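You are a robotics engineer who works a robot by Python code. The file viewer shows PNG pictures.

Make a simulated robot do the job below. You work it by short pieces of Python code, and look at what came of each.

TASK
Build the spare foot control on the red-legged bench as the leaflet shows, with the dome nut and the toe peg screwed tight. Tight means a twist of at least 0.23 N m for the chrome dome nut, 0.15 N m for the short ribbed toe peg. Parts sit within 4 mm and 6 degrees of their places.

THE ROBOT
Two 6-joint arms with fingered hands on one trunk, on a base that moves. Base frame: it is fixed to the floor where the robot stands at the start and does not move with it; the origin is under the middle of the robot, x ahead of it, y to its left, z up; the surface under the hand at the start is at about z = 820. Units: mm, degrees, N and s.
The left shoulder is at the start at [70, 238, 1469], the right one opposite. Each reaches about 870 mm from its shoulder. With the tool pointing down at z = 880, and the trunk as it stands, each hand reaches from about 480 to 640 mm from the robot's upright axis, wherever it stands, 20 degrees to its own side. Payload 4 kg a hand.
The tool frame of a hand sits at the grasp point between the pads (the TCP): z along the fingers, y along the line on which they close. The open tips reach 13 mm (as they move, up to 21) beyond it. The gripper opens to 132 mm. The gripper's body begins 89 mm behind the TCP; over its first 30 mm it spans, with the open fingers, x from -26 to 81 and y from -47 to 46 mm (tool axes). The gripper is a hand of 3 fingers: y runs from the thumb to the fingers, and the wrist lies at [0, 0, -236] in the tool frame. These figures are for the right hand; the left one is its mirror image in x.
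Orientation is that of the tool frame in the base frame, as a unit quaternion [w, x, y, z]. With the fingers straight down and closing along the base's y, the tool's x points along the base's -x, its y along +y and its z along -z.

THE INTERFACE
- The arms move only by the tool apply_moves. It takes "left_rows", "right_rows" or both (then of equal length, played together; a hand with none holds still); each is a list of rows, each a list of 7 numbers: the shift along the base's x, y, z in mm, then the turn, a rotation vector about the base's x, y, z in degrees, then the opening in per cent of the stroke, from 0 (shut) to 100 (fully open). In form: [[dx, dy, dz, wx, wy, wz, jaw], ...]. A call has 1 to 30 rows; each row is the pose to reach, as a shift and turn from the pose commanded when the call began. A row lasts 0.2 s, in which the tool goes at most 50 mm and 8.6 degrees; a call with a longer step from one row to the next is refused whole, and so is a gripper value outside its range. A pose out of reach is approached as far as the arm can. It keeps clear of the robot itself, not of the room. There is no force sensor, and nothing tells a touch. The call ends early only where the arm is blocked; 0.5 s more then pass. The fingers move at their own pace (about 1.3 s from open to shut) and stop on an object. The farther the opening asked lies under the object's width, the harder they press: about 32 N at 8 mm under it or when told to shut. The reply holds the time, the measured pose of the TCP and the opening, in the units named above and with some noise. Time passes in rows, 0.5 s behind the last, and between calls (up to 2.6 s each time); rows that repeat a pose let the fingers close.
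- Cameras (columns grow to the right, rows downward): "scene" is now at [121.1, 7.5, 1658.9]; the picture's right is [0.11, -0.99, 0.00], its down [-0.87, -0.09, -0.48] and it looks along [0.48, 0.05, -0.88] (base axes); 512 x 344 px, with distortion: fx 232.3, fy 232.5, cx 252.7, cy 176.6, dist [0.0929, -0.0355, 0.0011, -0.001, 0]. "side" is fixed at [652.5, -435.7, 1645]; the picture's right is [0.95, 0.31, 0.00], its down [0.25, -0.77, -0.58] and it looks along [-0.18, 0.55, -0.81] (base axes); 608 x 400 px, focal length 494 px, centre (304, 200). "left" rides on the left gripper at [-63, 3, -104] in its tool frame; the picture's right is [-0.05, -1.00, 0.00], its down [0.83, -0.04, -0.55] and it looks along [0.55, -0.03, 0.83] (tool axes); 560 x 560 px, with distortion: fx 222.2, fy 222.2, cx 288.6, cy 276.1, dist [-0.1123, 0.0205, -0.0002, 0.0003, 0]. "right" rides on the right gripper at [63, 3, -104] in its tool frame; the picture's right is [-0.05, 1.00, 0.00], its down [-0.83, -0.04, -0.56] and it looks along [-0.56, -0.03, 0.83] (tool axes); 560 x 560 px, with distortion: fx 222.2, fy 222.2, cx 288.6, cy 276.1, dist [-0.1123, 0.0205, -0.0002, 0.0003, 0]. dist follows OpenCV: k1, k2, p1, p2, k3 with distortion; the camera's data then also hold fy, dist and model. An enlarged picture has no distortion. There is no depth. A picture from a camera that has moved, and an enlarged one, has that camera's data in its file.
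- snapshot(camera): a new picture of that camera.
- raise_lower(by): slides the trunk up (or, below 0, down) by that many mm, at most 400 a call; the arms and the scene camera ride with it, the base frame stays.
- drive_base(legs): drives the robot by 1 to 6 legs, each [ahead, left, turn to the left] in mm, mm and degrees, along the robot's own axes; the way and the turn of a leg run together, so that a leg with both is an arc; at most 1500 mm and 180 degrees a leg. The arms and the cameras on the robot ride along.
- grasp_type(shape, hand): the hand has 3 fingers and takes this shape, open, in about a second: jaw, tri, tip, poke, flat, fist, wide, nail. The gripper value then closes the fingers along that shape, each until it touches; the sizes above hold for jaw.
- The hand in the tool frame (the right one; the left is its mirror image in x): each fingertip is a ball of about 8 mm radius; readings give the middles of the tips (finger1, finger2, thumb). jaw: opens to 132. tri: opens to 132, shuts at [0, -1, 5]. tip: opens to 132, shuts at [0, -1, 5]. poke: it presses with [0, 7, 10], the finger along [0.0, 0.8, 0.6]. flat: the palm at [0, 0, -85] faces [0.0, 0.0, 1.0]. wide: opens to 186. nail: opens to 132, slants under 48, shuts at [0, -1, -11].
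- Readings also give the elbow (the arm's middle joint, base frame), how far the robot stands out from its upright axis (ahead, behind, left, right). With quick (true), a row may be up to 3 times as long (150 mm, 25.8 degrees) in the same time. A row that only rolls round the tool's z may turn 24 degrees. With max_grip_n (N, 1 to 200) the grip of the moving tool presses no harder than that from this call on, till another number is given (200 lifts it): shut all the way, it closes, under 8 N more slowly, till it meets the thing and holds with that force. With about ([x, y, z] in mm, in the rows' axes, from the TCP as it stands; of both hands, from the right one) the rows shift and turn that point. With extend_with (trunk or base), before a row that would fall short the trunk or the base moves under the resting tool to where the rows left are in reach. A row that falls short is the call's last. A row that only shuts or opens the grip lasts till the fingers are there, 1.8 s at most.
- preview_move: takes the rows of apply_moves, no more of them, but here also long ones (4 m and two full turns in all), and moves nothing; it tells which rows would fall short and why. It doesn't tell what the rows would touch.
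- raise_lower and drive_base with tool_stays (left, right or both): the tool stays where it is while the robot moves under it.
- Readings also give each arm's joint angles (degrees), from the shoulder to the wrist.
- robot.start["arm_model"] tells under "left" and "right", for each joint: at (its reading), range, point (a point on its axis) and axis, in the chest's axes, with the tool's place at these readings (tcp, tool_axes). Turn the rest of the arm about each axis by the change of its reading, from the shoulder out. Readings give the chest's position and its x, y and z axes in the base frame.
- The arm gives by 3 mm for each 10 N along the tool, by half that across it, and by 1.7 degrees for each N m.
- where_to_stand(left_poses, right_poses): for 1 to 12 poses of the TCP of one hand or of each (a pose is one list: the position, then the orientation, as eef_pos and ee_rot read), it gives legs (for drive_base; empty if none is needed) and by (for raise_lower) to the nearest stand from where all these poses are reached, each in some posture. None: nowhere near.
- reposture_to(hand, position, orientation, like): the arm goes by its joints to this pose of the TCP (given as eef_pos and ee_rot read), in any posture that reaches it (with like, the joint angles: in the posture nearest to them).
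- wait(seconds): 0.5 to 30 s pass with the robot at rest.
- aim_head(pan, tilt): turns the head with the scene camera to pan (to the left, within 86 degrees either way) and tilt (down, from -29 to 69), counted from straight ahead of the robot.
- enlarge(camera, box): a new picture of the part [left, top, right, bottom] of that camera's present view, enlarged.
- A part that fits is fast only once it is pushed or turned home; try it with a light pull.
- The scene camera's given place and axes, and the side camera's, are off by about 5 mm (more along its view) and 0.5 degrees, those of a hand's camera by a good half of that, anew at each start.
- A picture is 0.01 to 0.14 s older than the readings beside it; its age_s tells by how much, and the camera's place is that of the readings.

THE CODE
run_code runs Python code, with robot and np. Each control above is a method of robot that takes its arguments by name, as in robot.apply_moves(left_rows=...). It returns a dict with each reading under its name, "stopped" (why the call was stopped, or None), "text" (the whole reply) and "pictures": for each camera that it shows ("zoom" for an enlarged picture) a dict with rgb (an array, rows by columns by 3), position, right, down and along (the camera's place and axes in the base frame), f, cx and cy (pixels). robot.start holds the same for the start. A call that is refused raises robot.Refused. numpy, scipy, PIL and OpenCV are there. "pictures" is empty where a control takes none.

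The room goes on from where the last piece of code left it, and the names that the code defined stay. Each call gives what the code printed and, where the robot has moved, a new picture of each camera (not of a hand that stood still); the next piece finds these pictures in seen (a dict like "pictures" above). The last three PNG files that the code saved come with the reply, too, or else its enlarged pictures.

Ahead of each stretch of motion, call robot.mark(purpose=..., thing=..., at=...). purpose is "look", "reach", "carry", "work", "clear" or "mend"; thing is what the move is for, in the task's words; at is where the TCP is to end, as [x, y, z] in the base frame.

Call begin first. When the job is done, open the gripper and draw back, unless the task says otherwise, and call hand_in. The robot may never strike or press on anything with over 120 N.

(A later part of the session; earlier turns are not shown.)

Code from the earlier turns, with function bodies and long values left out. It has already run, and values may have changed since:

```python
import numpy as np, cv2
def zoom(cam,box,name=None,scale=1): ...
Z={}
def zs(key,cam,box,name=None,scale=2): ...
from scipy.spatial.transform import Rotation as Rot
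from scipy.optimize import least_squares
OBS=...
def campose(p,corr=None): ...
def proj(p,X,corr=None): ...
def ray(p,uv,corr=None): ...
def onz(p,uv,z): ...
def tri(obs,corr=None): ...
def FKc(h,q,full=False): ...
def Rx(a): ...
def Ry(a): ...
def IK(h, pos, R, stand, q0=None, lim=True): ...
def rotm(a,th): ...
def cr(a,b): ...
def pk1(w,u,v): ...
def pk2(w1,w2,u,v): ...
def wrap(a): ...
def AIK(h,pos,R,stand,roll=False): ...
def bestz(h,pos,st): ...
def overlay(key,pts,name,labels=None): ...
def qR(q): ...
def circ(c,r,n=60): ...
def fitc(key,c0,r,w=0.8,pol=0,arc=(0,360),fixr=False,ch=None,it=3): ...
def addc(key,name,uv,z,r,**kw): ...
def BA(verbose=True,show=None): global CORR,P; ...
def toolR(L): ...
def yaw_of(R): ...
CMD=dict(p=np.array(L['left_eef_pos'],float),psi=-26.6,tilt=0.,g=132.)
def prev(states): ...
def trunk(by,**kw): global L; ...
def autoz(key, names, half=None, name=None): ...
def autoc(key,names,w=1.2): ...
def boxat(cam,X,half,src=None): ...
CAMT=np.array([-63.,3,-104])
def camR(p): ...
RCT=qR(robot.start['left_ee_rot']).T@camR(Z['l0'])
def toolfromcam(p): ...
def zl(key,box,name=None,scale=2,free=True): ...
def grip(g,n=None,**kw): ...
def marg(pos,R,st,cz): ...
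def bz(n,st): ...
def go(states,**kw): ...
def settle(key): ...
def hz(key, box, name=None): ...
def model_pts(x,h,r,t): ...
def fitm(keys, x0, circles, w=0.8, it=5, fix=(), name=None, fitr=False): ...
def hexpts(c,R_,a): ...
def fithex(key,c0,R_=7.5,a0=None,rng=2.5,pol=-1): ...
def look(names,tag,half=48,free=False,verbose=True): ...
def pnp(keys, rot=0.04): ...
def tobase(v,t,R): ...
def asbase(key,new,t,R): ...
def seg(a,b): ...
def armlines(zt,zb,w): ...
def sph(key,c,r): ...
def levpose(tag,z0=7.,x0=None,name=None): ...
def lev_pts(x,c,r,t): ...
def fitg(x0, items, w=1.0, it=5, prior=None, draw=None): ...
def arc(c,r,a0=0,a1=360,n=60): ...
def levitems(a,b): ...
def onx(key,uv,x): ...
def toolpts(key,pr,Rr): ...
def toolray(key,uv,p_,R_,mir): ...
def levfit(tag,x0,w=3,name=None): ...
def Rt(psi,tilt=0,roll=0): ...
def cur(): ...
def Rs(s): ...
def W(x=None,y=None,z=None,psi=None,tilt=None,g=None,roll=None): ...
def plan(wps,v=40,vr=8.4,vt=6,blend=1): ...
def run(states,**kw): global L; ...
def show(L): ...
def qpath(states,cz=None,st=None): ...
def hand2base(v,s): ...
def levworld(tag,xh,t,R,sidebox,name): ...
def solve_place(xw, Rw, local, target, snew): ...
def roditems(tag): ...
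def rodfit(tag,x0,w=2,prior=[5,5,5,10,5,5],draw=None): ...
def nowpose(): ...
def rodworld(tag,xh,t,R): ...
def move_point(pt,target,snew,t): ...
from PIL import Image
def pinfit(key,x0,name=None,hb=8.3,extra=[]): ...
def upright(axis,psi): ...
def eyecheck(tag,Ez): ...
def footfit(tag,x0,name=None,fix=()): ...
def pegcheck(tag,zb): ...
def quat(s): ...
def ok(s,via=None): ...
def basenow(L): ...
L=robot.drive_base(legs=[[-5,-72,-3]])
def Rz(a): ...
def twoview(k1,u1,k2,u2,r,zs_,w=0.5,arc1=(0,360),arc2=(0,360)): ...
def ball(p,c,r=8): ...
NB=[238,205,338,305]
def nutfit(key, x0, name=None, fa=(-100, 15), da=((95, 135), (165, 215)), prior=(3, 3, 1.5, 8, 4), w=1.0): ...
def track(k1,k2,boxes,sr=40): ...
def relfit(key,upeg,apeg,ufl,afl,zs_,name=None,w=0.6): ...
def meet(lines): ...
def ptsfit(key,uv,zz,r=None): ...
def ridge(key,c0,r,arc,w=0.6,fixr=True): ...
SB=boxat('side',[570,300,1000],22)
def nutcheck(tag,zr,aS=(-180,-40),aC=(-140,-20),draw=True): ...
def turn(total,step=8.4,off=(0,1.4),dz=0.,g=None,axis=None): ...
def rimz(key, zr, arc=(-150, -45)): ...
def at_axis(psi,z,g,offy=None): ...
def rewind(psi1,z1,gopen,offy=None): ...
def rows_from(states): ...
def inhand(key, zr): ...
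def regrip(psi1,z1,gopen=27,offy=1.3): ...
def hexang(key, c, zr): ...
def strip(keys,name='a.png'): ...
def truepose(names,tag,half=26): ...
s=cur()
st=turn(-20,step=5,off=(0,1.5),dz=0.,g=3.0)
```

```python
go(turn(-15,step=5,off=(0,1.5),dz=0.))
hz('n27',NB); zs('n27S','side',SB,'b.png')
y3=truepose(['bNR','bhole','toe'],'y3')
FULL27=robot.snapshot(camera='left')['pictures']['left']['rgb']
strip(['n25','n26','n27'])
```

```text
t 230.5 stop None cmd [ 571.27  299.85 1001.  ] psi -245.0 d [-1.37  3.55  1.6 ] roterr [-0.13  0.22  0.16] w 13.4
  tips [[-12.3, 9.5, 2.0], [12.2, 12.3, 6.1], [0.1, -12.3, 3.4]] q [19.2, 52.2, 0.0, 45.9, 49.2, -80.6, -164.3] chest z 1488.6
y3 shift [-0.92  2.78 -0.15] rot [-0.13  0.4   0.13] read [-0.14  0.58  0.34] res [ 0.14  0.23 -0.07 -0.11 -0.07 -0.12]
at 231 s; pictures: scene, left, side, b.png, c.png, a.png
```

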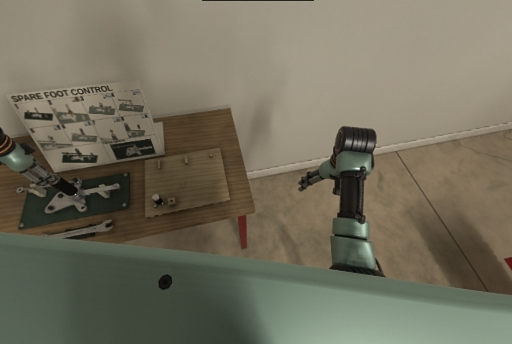

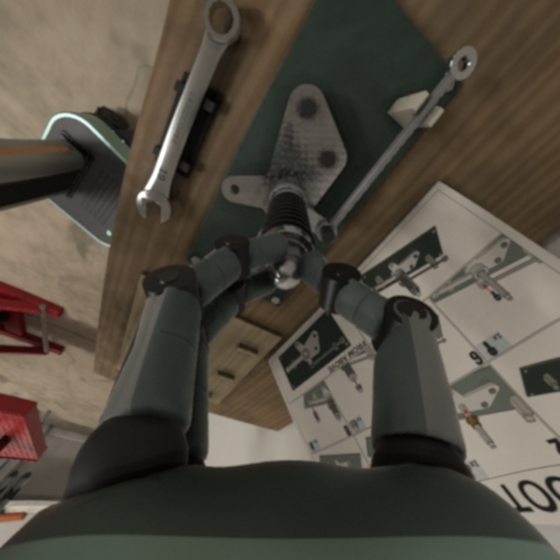

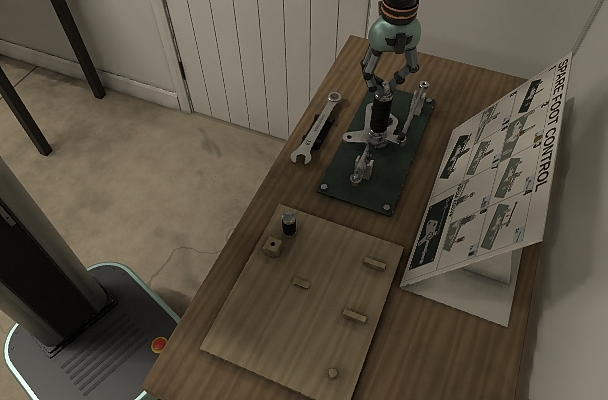

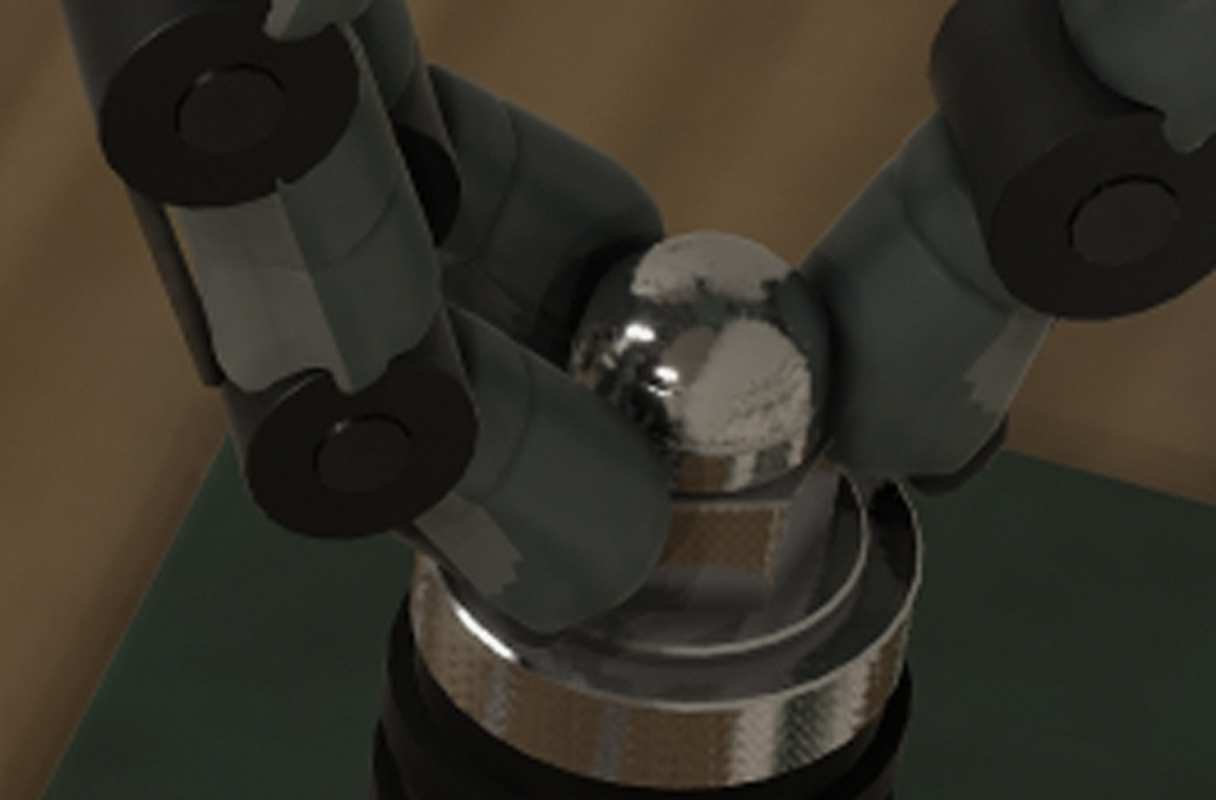

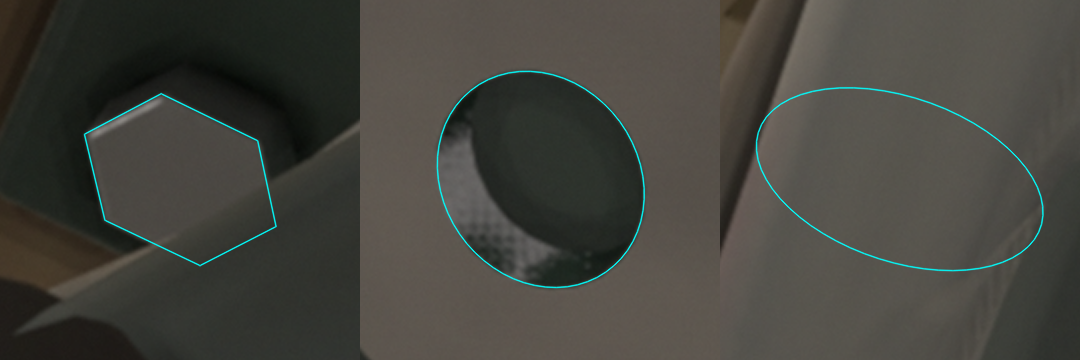

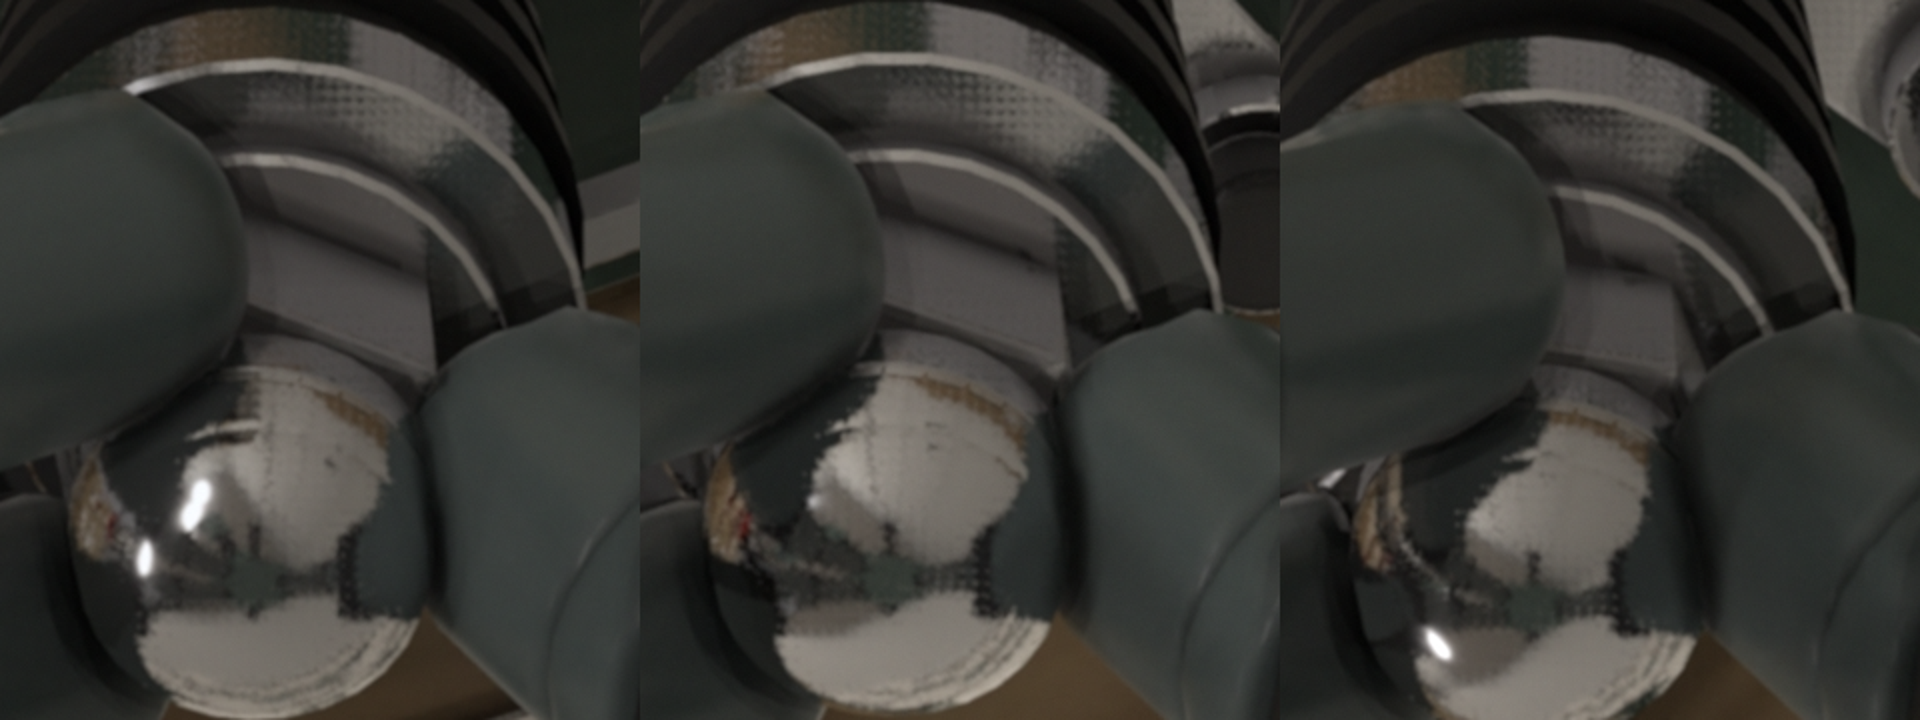

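```python
for n,b in(('ra',[270,70,340,140]),('rb',[430,30,500,100]),('rc',[125,170,195,240])): zs('pre'+n,'left',b)
s=cur(); s[5]=27; run([s,s])
for n,b in(('ra',[270,70,340,140]),('rb',[430,30,500,100]),('rc',[125,170,195,240])): zs('post'+n,'left',b)
def shifts(a,b):
    A=Z[a]['rgb'].astype(np.float32).mean(2); B=Z[b]['rgb'].astype(np.float32).mean(2)
    M=np.eye(2,3,dtype=np.float32); sh,_=cv2.phaseCorrelate(A,B,cv2.createHanningWindow(A.shape[::-1],cv2.CV_32F)); M[:,2]=sh
    _,M=cv2.findTransformECC(A,B,M,cv2.MOTION_TRANSLATION,(3,100,1e-5)); return M[:,2]
def relpose(pairs,zs_):
    # hand's motion between two sets of enlarged pictures of things at known heights: x, y and yaw
    Xa=[];Xb=[]
    for (a,b),zz in zip(pairs,zs_):
        p=dict(Z[a]); R=Rs(cur()); Rc=R@RCT; p['position']=CMD['p']+R@CAMT; p['right'],p['down'],p['along']=Rc[:,0],Rc[:,1],Rc[:,2]
        d=shifts(a,b); Xa.append(onz(p,(560,560),zz)[:2]); Xb.append(onz(p,(560+2*d[0],560+2*d[1]),zz)[:2])
    Xa=np.array(Xa)-CMD['p'][:2];Xb=np.array(Xb)-CMD['p'][:2]
    f=lambda x:((Xb*(1+x[3]))@Rz(x[2])[:2,:2].T+x[:2]-Xa).ravel(); so=least_squares(f,[0,0,0,0]); return np.round(so.x,3),np.round(so.fun,2)
print(relpose([('pre'+n,'post'+n) for n in('ra','rb','rc')],[862,883,840]))
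hz('n28',NB,'a.png'); zs('n28S','side',SB,'b.png')
```

```text
t 232.7 stop None cmd [ 571.27  299.85 1001.  ] psi -245.0 d [0.63 1.15 0.6 ] roterr [-0.29  0.18 -0.09] w 27.3
  tips [[-12.7, 21.6, 4.7], [11.8, 21.5, 4.8], [0.8, -23.0, 4.0]] q [19.4, 51.9, 0.0, 45.7, 49.1, -80.4, -164.6] chest z 1489.1
(array([ 1.7 , -3.11, -0.13, -0.01]), array([-0.12,  0.13,  0.07, -0.09,  0.06, -0.04]))
at 233 s; pictures: scene, left, side, a.png, b.png
```

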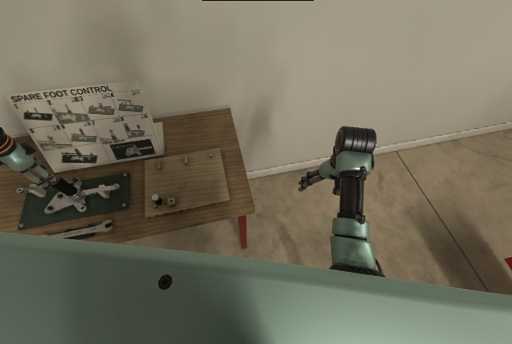

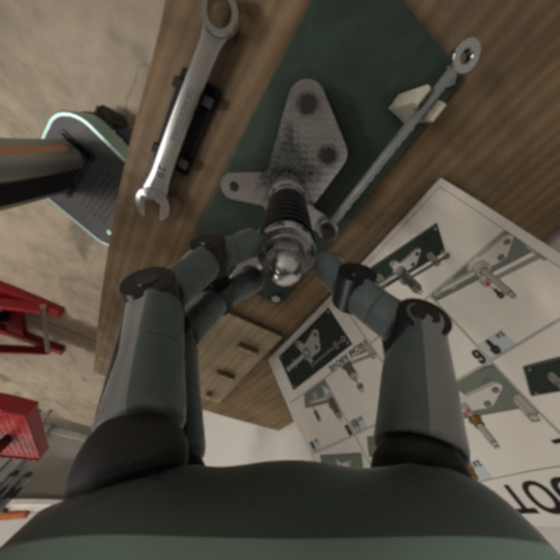

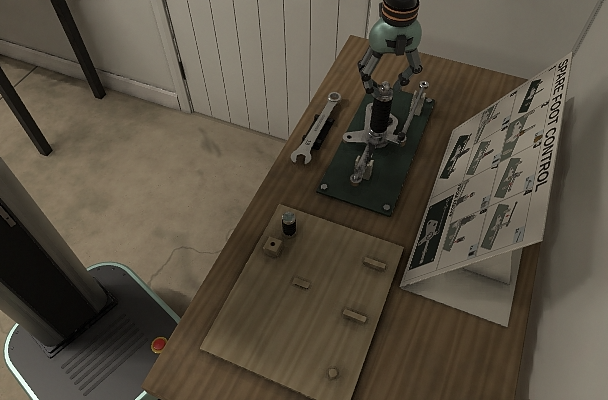

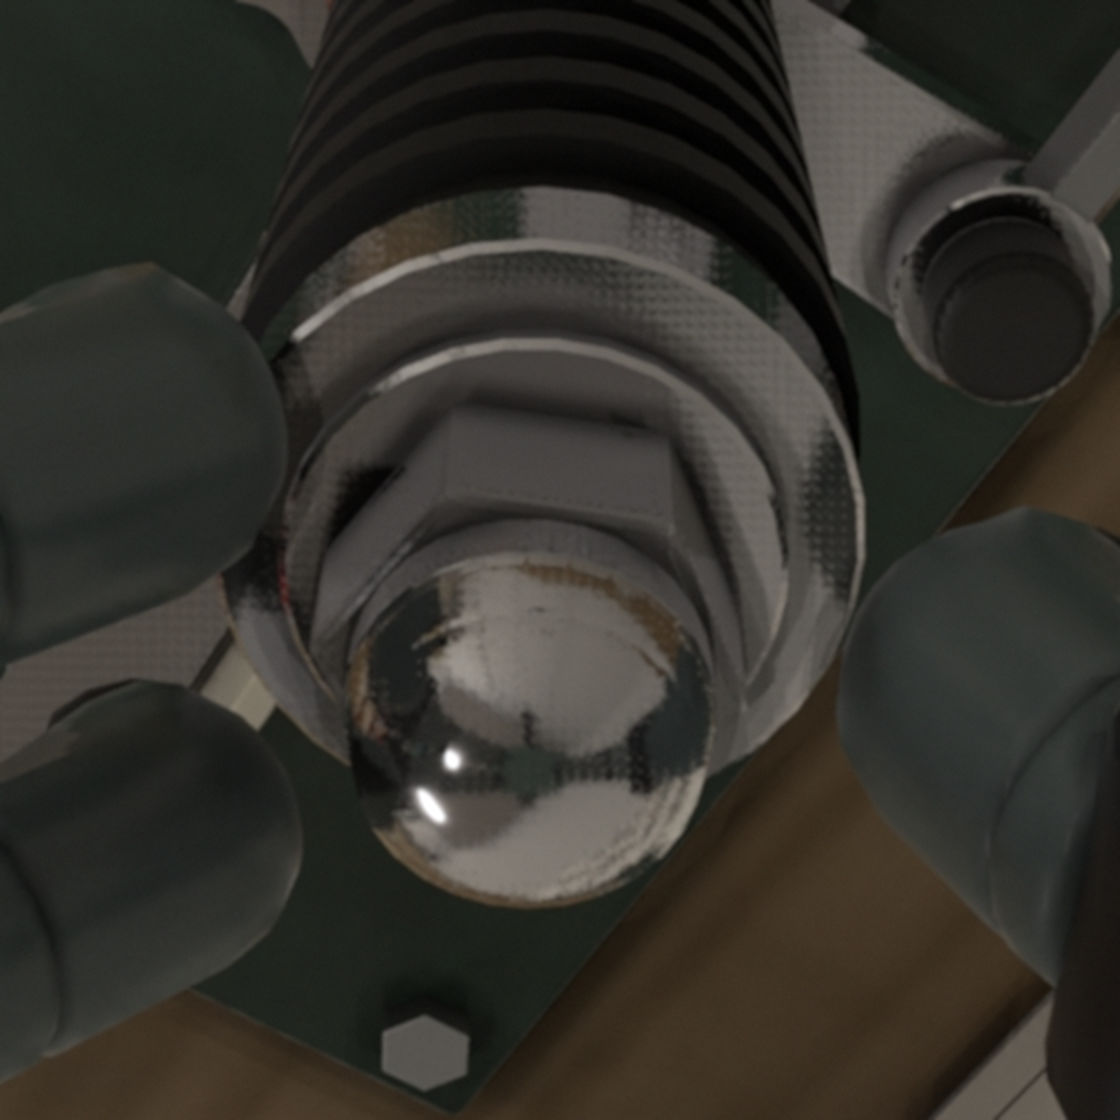

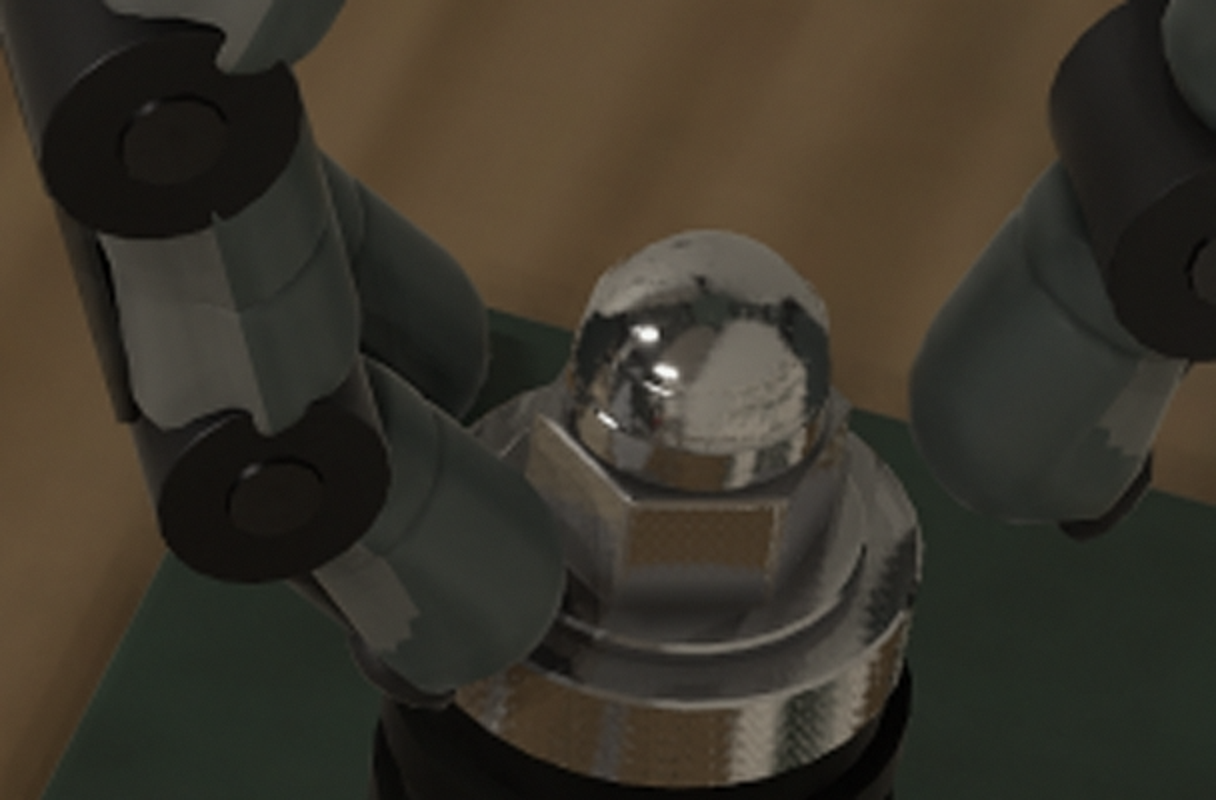

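```python
s0=cur(); n=4
go(np.array([at_axis(s0[3]+(-162-s0[3])*i/n,1001+(1002.3-1001)*min(1,i/2),27 if i<n else 22,1.5) for i in range(1,n+1)]))
hz('n29',NB); zs('n29S','side',SB)
s=cur(); s[5]=2.0; run([s,s,s])
hz('n30',NB); y4=truepose(['bNL','bNR','bhole'],'y4')
go(turn(-14,step=7,off=(0,1.5)))
hz('n31',NB); y5=truepose(['bNL','bNR','bhole'],'y5')
strip(['n29','n30','n31'])
```

```text
t 233.9 stop None cmd [ 569.64  300.58 1002.3 ] psi -162.0 d [-0.54  1.02 -0.2 ] roterr [-0.15  0.21 -0.28] w 23.7
  tips [[-12.3, 18.0, 3.4], [12.4, 17.0, 5.1], [-0.2, -17.7, 2.5]] q [18.5, 52.4, 0.0, 46.6, 49.8, -80.4, -81.4] chest z 1489.1
t 235.6 stop None cmd [ 569.64  300.58 1002.3 ] psi -162.0 d [-0.64  1.32 -0.7 ] roterr [-0.34 -0.05 -0.39] w 12.3
  tips [[-12.0, 12.5, 3.5], [12.0, 12.4, 4.5], [-0.7, -14.3, 2.6]] q [18.4, 52.4, 0.0, 46.6, 50.0, -80.3, -81.6] chest z 1489.1
y4 shift [ 1.06  1.41 -1.69] rot [-0.46  0.17 -0.39] read [-0.51  0.17 -0.19] res [ 0.01 -0.    0.02 -0.01 -0.03  0.01]
t 236.7 stop None cmd [ 570.    300.65 1002.3 ] psi -176.0 d [0.6  1.75 0.8 ] roterr [ 0.   -0.11  0.36] w 12.9
  tips [[-12.4, 13.5, 4.8], [11.6, 10.2, 4.1], [-0.3, -12.0, 1.2]] q [18.0, 52.5, 0.0, 47.3, 49.9, -80.1, -94.4] chest z 1489.3
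y5 shift [ 1.42  2.36 -1.2 ] rot [-0.1 -0.1  0.4] read [-0.19 -0.12  0.52] res [ 0.02 -0.02  0.04 -0.04 -0.05  0.05]
at 237 s; pictures: scene, left, side, c.png, a.png
```

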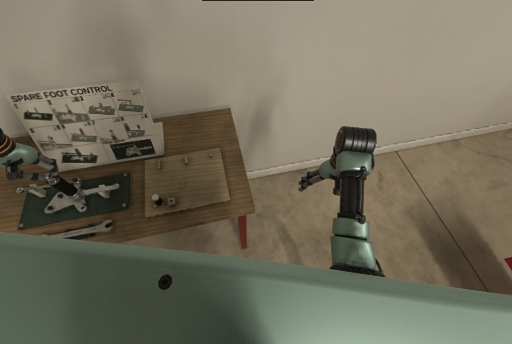

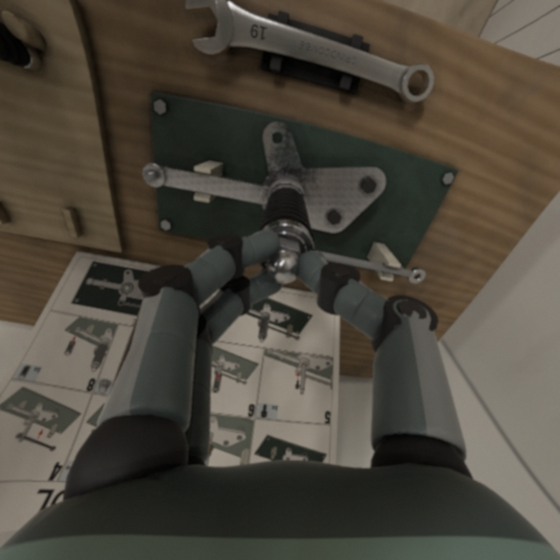

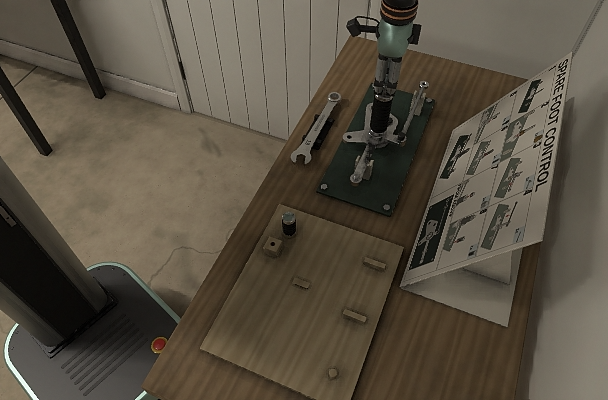

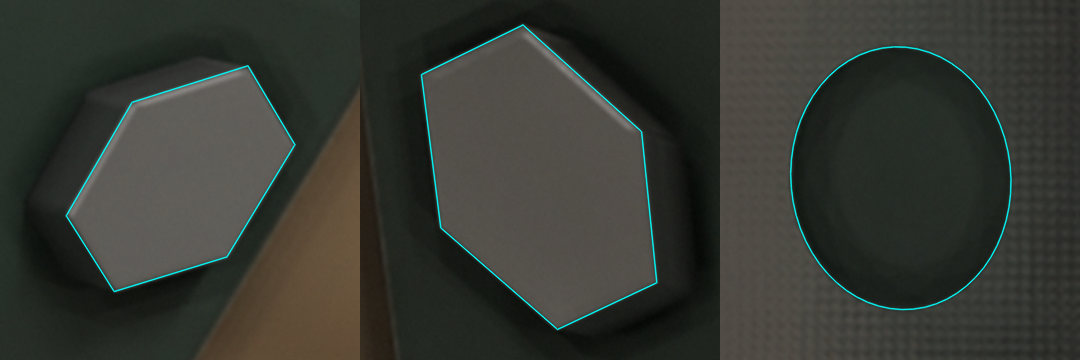

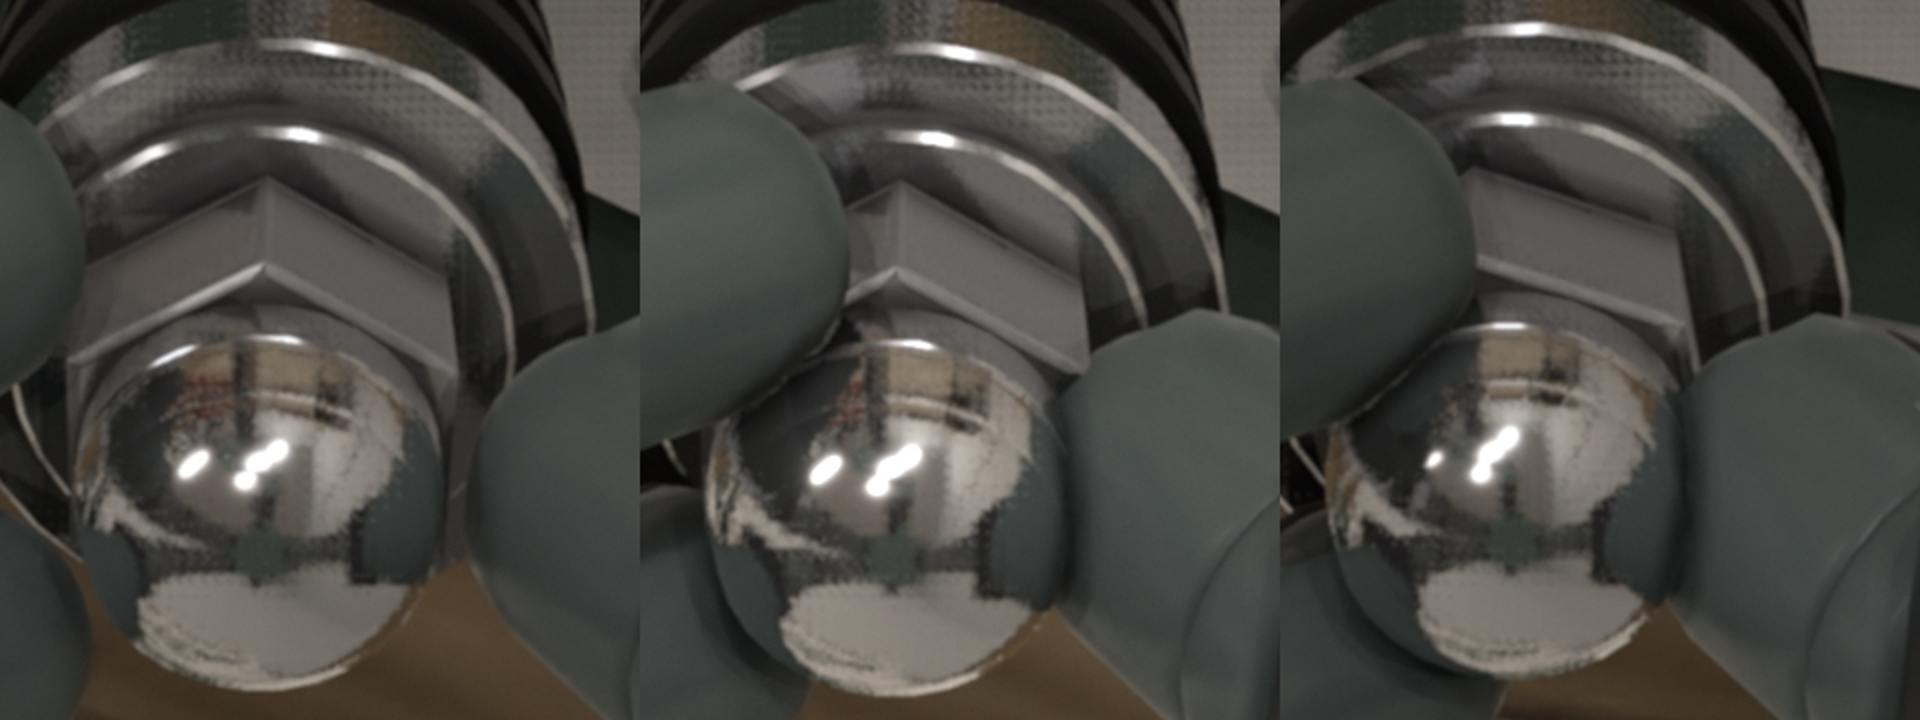

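```python
robot.mark(purpose='clear',thing='chrome dome nut',at=[570,300,1040])
s=cur(); s[5]=32; run([s,s])
y6=truepose(['bNL','bNR','bhole'],'y6'); print('give',y5[5]-y6[5],'N m',(y5[5]-y6[5])/1.7)
hz('n32',NB,'a.png')
```

```text
t 238.0 stop None cmd [ 570.    300.65 1002.3 ] psi -176.0 d [ 0.2   0.05 -0.5 ] roterr [-0.11 -0.   -0.1 ] w 33.0
  tips [[-11.9, 23.2, 5.0], [12.3, 24.8, 5.0], [0.2, -25.7, 3.9]] q [18.0, 52.5, 0.0, 47.2, 50.1, -80.3, -94.8] chest z 1488.7
y6 shift [ 0.21  0.49 -1.27] rot [-0.31 -0.03 -0.02] read [-0.44 -0.05  0.07] res [ 0.03 -0.01  0.05 -0.04 -0.07  0.06]
give 0.4141946595478472 N m 0.2436439173810866
at 238 s; pictures: scene, left, side, c.png, a.png
```

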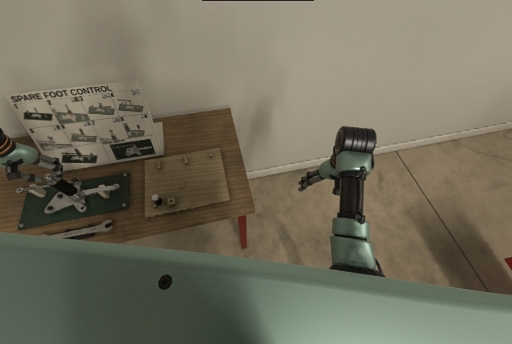

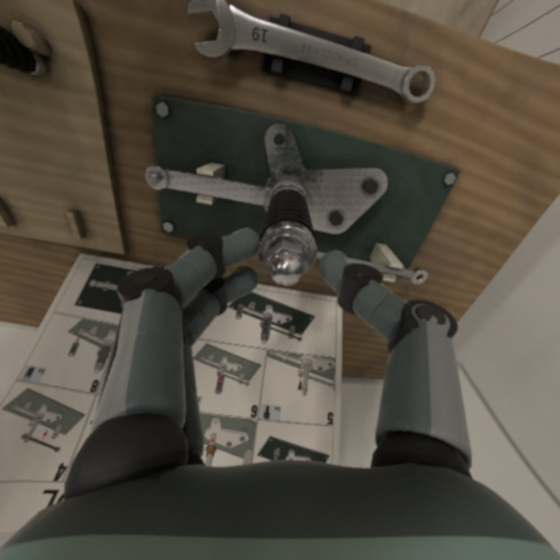

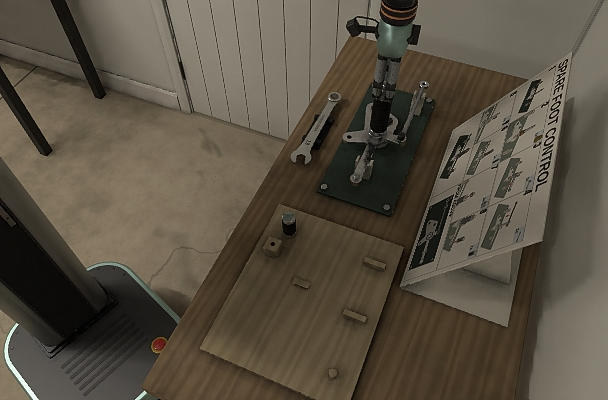

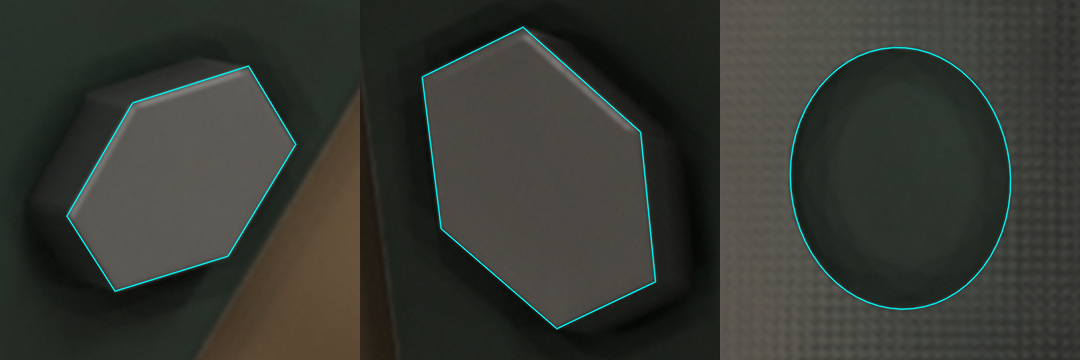

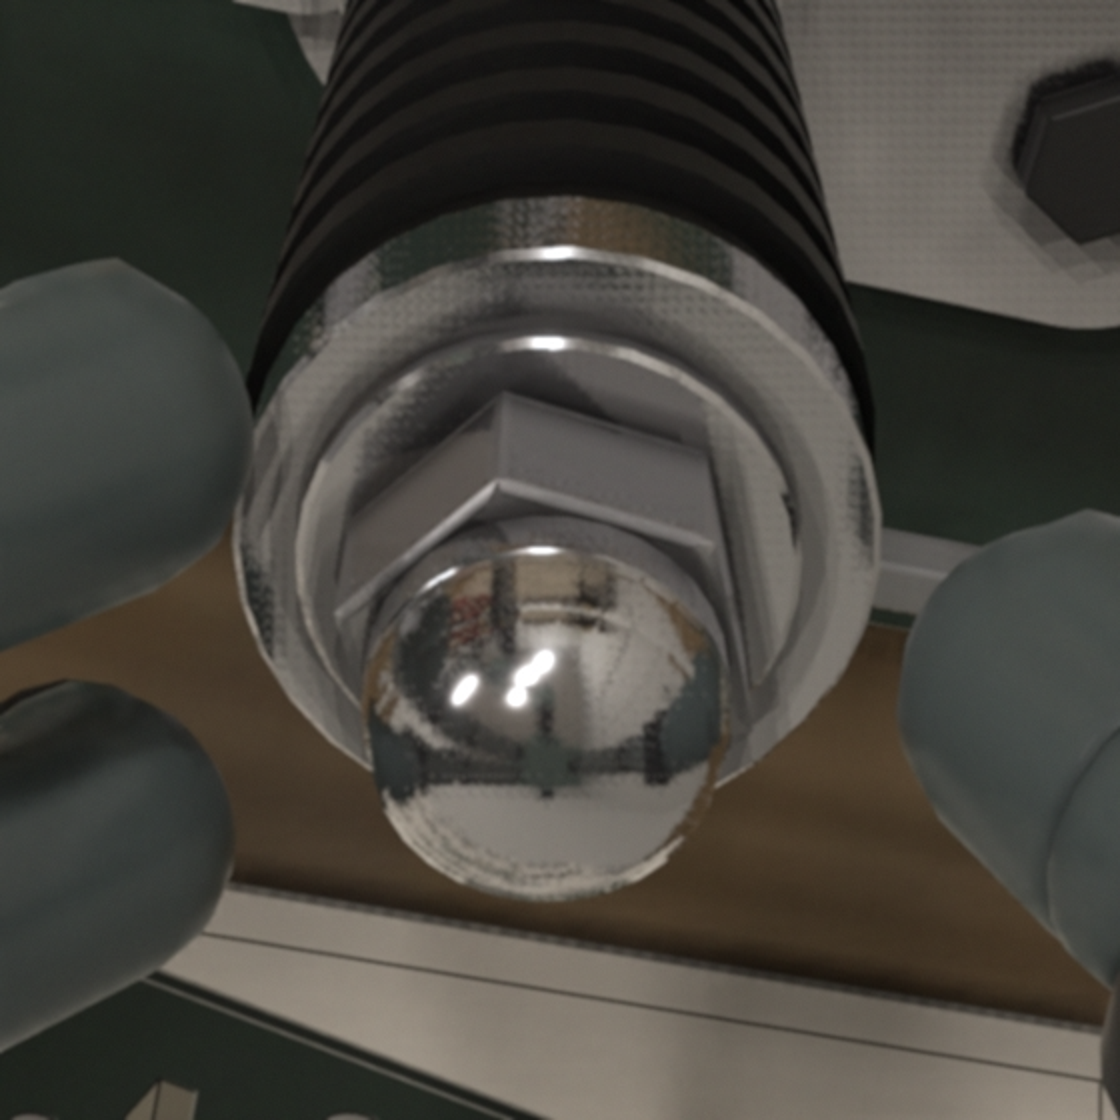

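```python
def hexlag(key,u1,u2):
    zt=1001.2-(CMD['p'][2]+0.3); a,b=onz(Z[key],u1,zt),onz(Z[key],u2,zt); d=b-a
    return (np.degrees(np.arctan2(d[1],d[0]))+120+30)%60-30
print(hexlag('n32',(497,482),(712,547)),hexlag('n32',(337,613),(497,482)))
robot.mark(purpose='work',thing='chrome dome nut',at=[570,300.6,1002])
go(np.array([at_axis(-169,1002.0,25,1.5),at_axis(-162,1002.0,20,1.5)]))
s=cur(); s[5]=0.0; run([s,s,s])
st=turn(-20,step=5,off=(0,1.5))
for i,s in enumerate(st):
    a=min(1,(i+1)/3); s[:3]+=Rz(s[3])@np.array([4.5*a,3*a,0])
go(st)
hz('n33',NB,'a.png'); y7=truepose(['bNL','bNR','bhole'],'y7')
```

```text
14.006792724107612 14.488793402996905
t 239.1 stop None cmd [ 569.64  300.58 1002.  ] psi -162.0 d [-0.44  0.62 -0.3 ] roterr [-0.26  0.19 -0.17] w 19.1
  tips [[-11.9, 15.4, 4.2], [11.4, 16.2, 3.9], [0.3, -15.4, 2.4]] q [18.1, 52.5, 0.0, 47.0, 50.2, -80.4, -81.1] chest z 1488.7
t 240.2 stop None cmd [ 569.64  300.58 1002.  ] psi -162.0 d [-0.44  2.02  1.  ] roterr [-0.26  0.19 -0.17] w 13.3
  tips [[-12.0, 12.3, 4.0], [12.7, 12.1, 4.1], [-0.6, -11.9, 1.7]] q [18.1, 52.6, 0.0, 47.0, 50.1, -80.4, -81.1] chest z 1489.6
t 241.5 stop None cmd [ 565.55  297.81 1002.  ] psi -182.0 d [6.25 3.99 2.9 ] roterr [ 0.33 -0.81  0.4 ] w 12.4
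  tips [[-12.0, 12.3, 4.0], [12.8, 9.5, 4.0], [-0.6, -11.9, 1.7]] q [15.4, 53.6, 0.0, 50.6, 51.5, -79.8, -98.3] chest z 1488.3
y7 shift [6.54 4.22 1.  ] rot [ 0.25 -0.66  0.51] read [ 0.21 -0.66  0.54] res [ 0.01 -0.01  0.01 -0.02 -0.02  0.04]
at 241 s; pictures: scene, left, side, a.png, c.png
```

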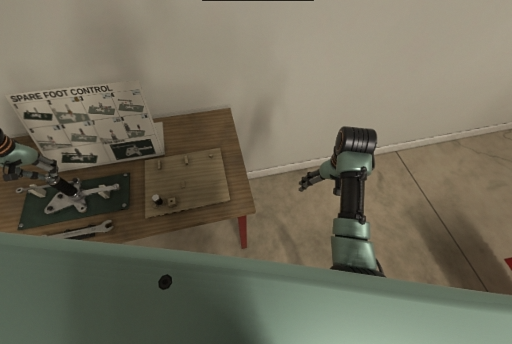

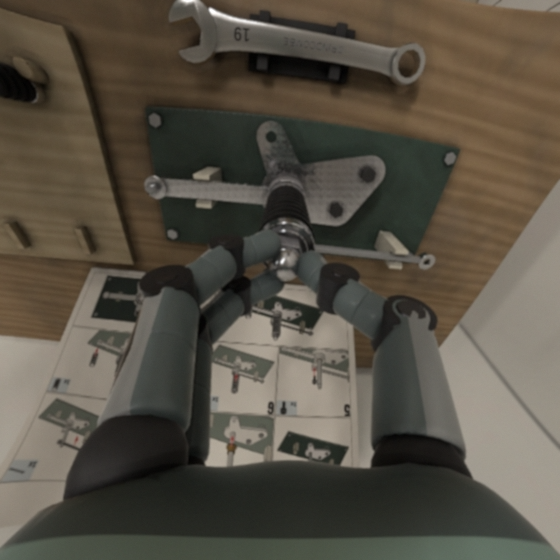

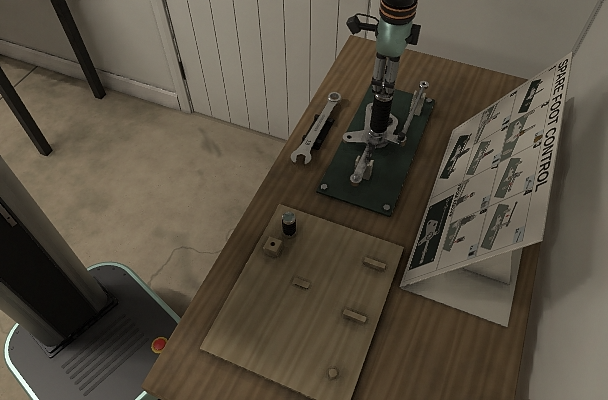

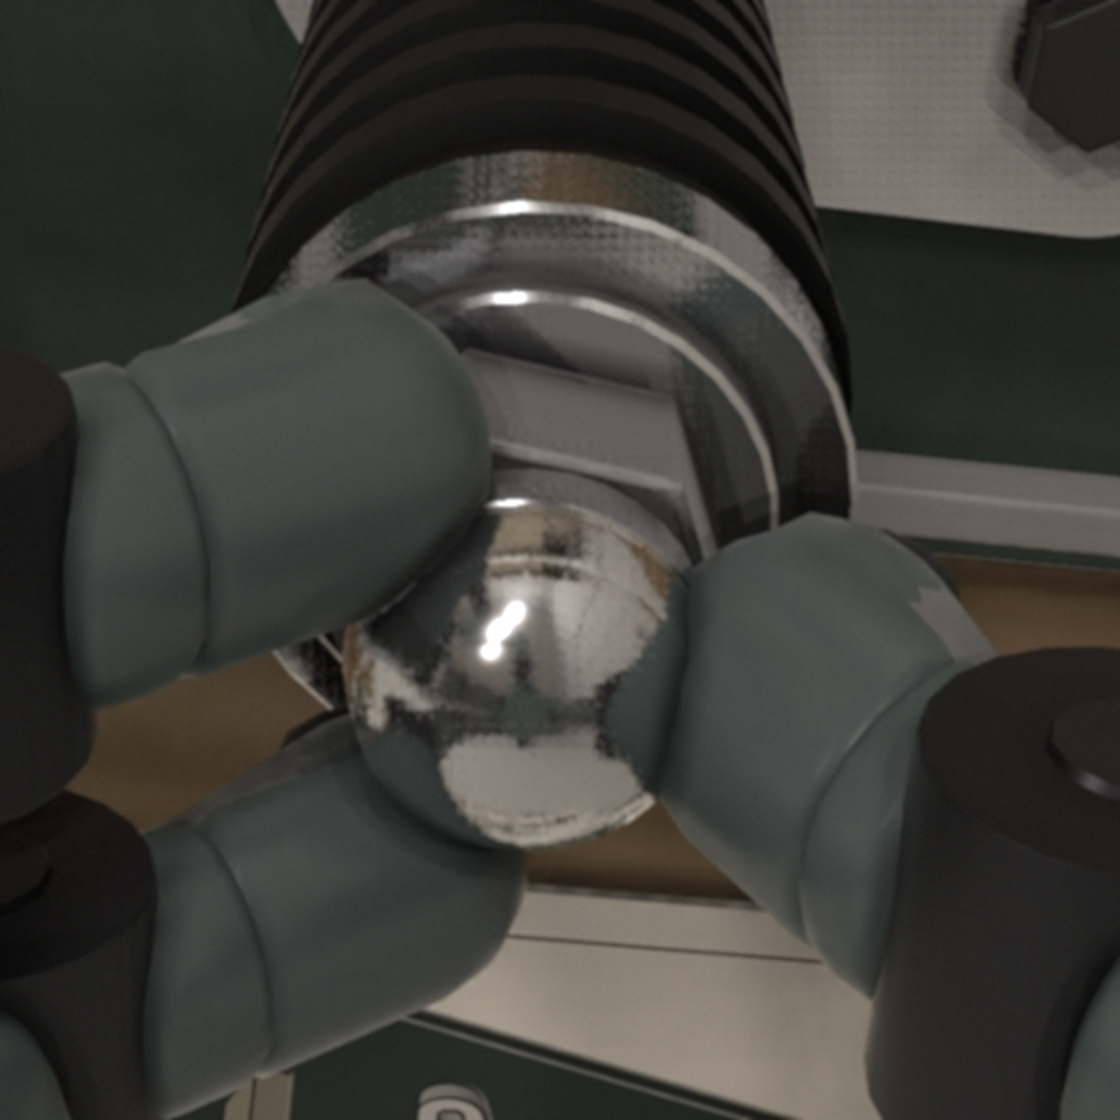

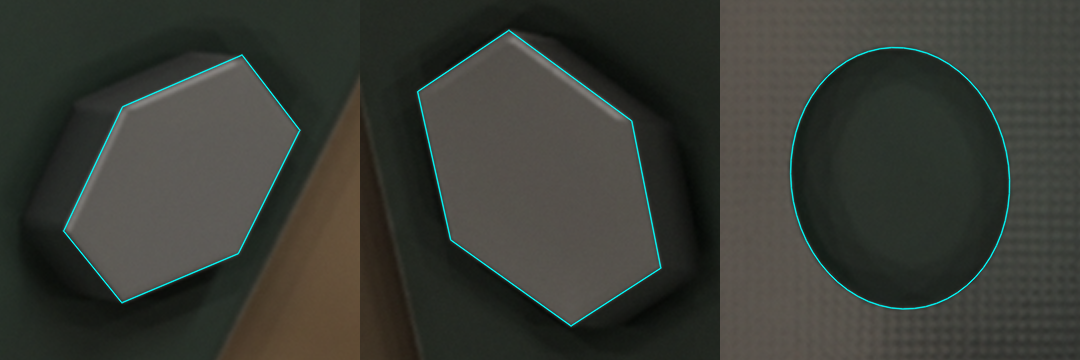

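```python
import inspect
print(hexlag('n33',(495,443),(683,487)))
ims=[Image.fromarray(Z[k]['rgb']) for k in ['n32','n33']]
print([i.size for i in ims])
W_=sum(i.size[0] for i in ims); im=Image.new('RGB',(W_,ims[0].size[1])); x_=0
for i in ims: im.paste(i,(x_,0)); x_+=i.size[0]
im.save('a.png')
print(L['text'][:1500])
```

```text
18.159060179863587
[(560, 560), (560, 560)]
t: 241.5
left_eef_pos: [571.8, 301.8, 1004.9]
left_ee_rot: [-0.003, 1.0, -0.014, 0.007]
left_grip_width: 12.4
left_shape: jaw
left_fingertips: [[-12.0, 12.3, 4.0], [12.8, 9.5, 4.0], [-0.6, -11.9, 1.7]]
left_joint angles: [15.4, 53.6, 0.0, 50.6, 51.5, -79.8, -98.3]
left_elbow: [257.0, 239.7, 1314.7]
right_eef_pos: [267.6, -519.2, 1008.8]
right_ee_rot: [-0.001, 0.21, 0.978, -0.001]
right_grip_width: 132.0
right_shape: jaw
right_fingertips: [[12.0, 74.1, 4.7], [-12.1, 73.5, 5.5], [-0.4, -74.9, 4.5]]
right_joint angles: [10.5, -7.7, 0.0, 96.8, -7.8, -107.2, -90.9]
right_elbow: [-18.0, -395.1, 1182.5]
left joints allow a turn about the tool's z of: [70.0, -270.0]
trunk travel left (down, up): [-935.0, 5.0]
robot x, y, heading: [-81.9, -149.0, -24.2]
stands out: [509.0, 265.0, 740.0, 294.0]
chest position: [-74.4, -148.5, 1488.3]
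chest axes: [[0.9111, -0.4121, -0.0031], [0.4121, 0.9111, -0.0036], [0.0043, 0.002, 1.0]]
head pan, tilt: [6.0, 61.3]
at 241 s; pictures: a.png
```

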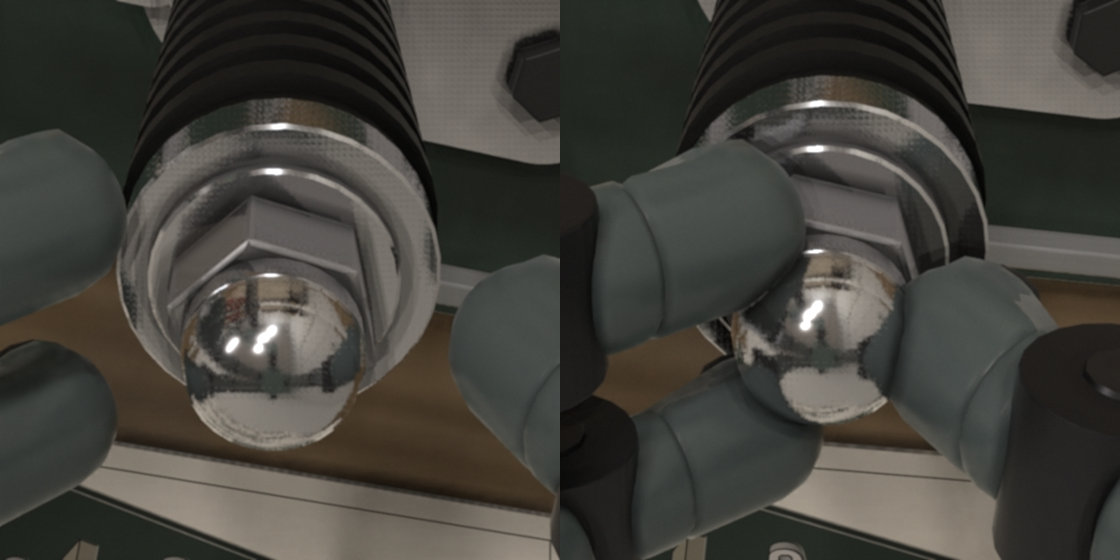

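```python
LM=['bNR','bFR','bNL','bFL','bhole']
robot.mark(purpose='clear',thing='dome nut',at=[570.1,300.6,1002])
e=at_axis(-182,1002,0,1.5); s=cur()
run([(s+e)/2,e,e])
try:
    y8=truepose(LM,'t8')
except Exception as ex: print('ERR',ex)
hz('n34',NB if False else Z['n33'].get('box',None) or NB)
strip(['n33','n34'])
```

```text
t 242.1 stop None cmd [ 570.15  300.65 1002.  ] psi -182.0 d [1.85 1.25 3.  ] roterr [ 0.22 -0.58  0.17] w 12.1
  tips [[-11.6, 11.8, 4.9], [12.8, 9.5, 4.0], [-0.6, -11.9, 1.7]] q [17.4, 52.9, 0.0, 48.1, 50.5, -79.9, -100.1] chest z 1489.1
t8 shift [1.64 1.57 1.31] rot [-0.03 -0.6   0.21] read [-0.14 -0.57  0.22] res [-0.09 -0.04 -0.01 -0.18 -0.17  0.15  0.34 -0.1  -0.07  0.17]
at 242 s; pictures: scene, side, c.png, a.png
```

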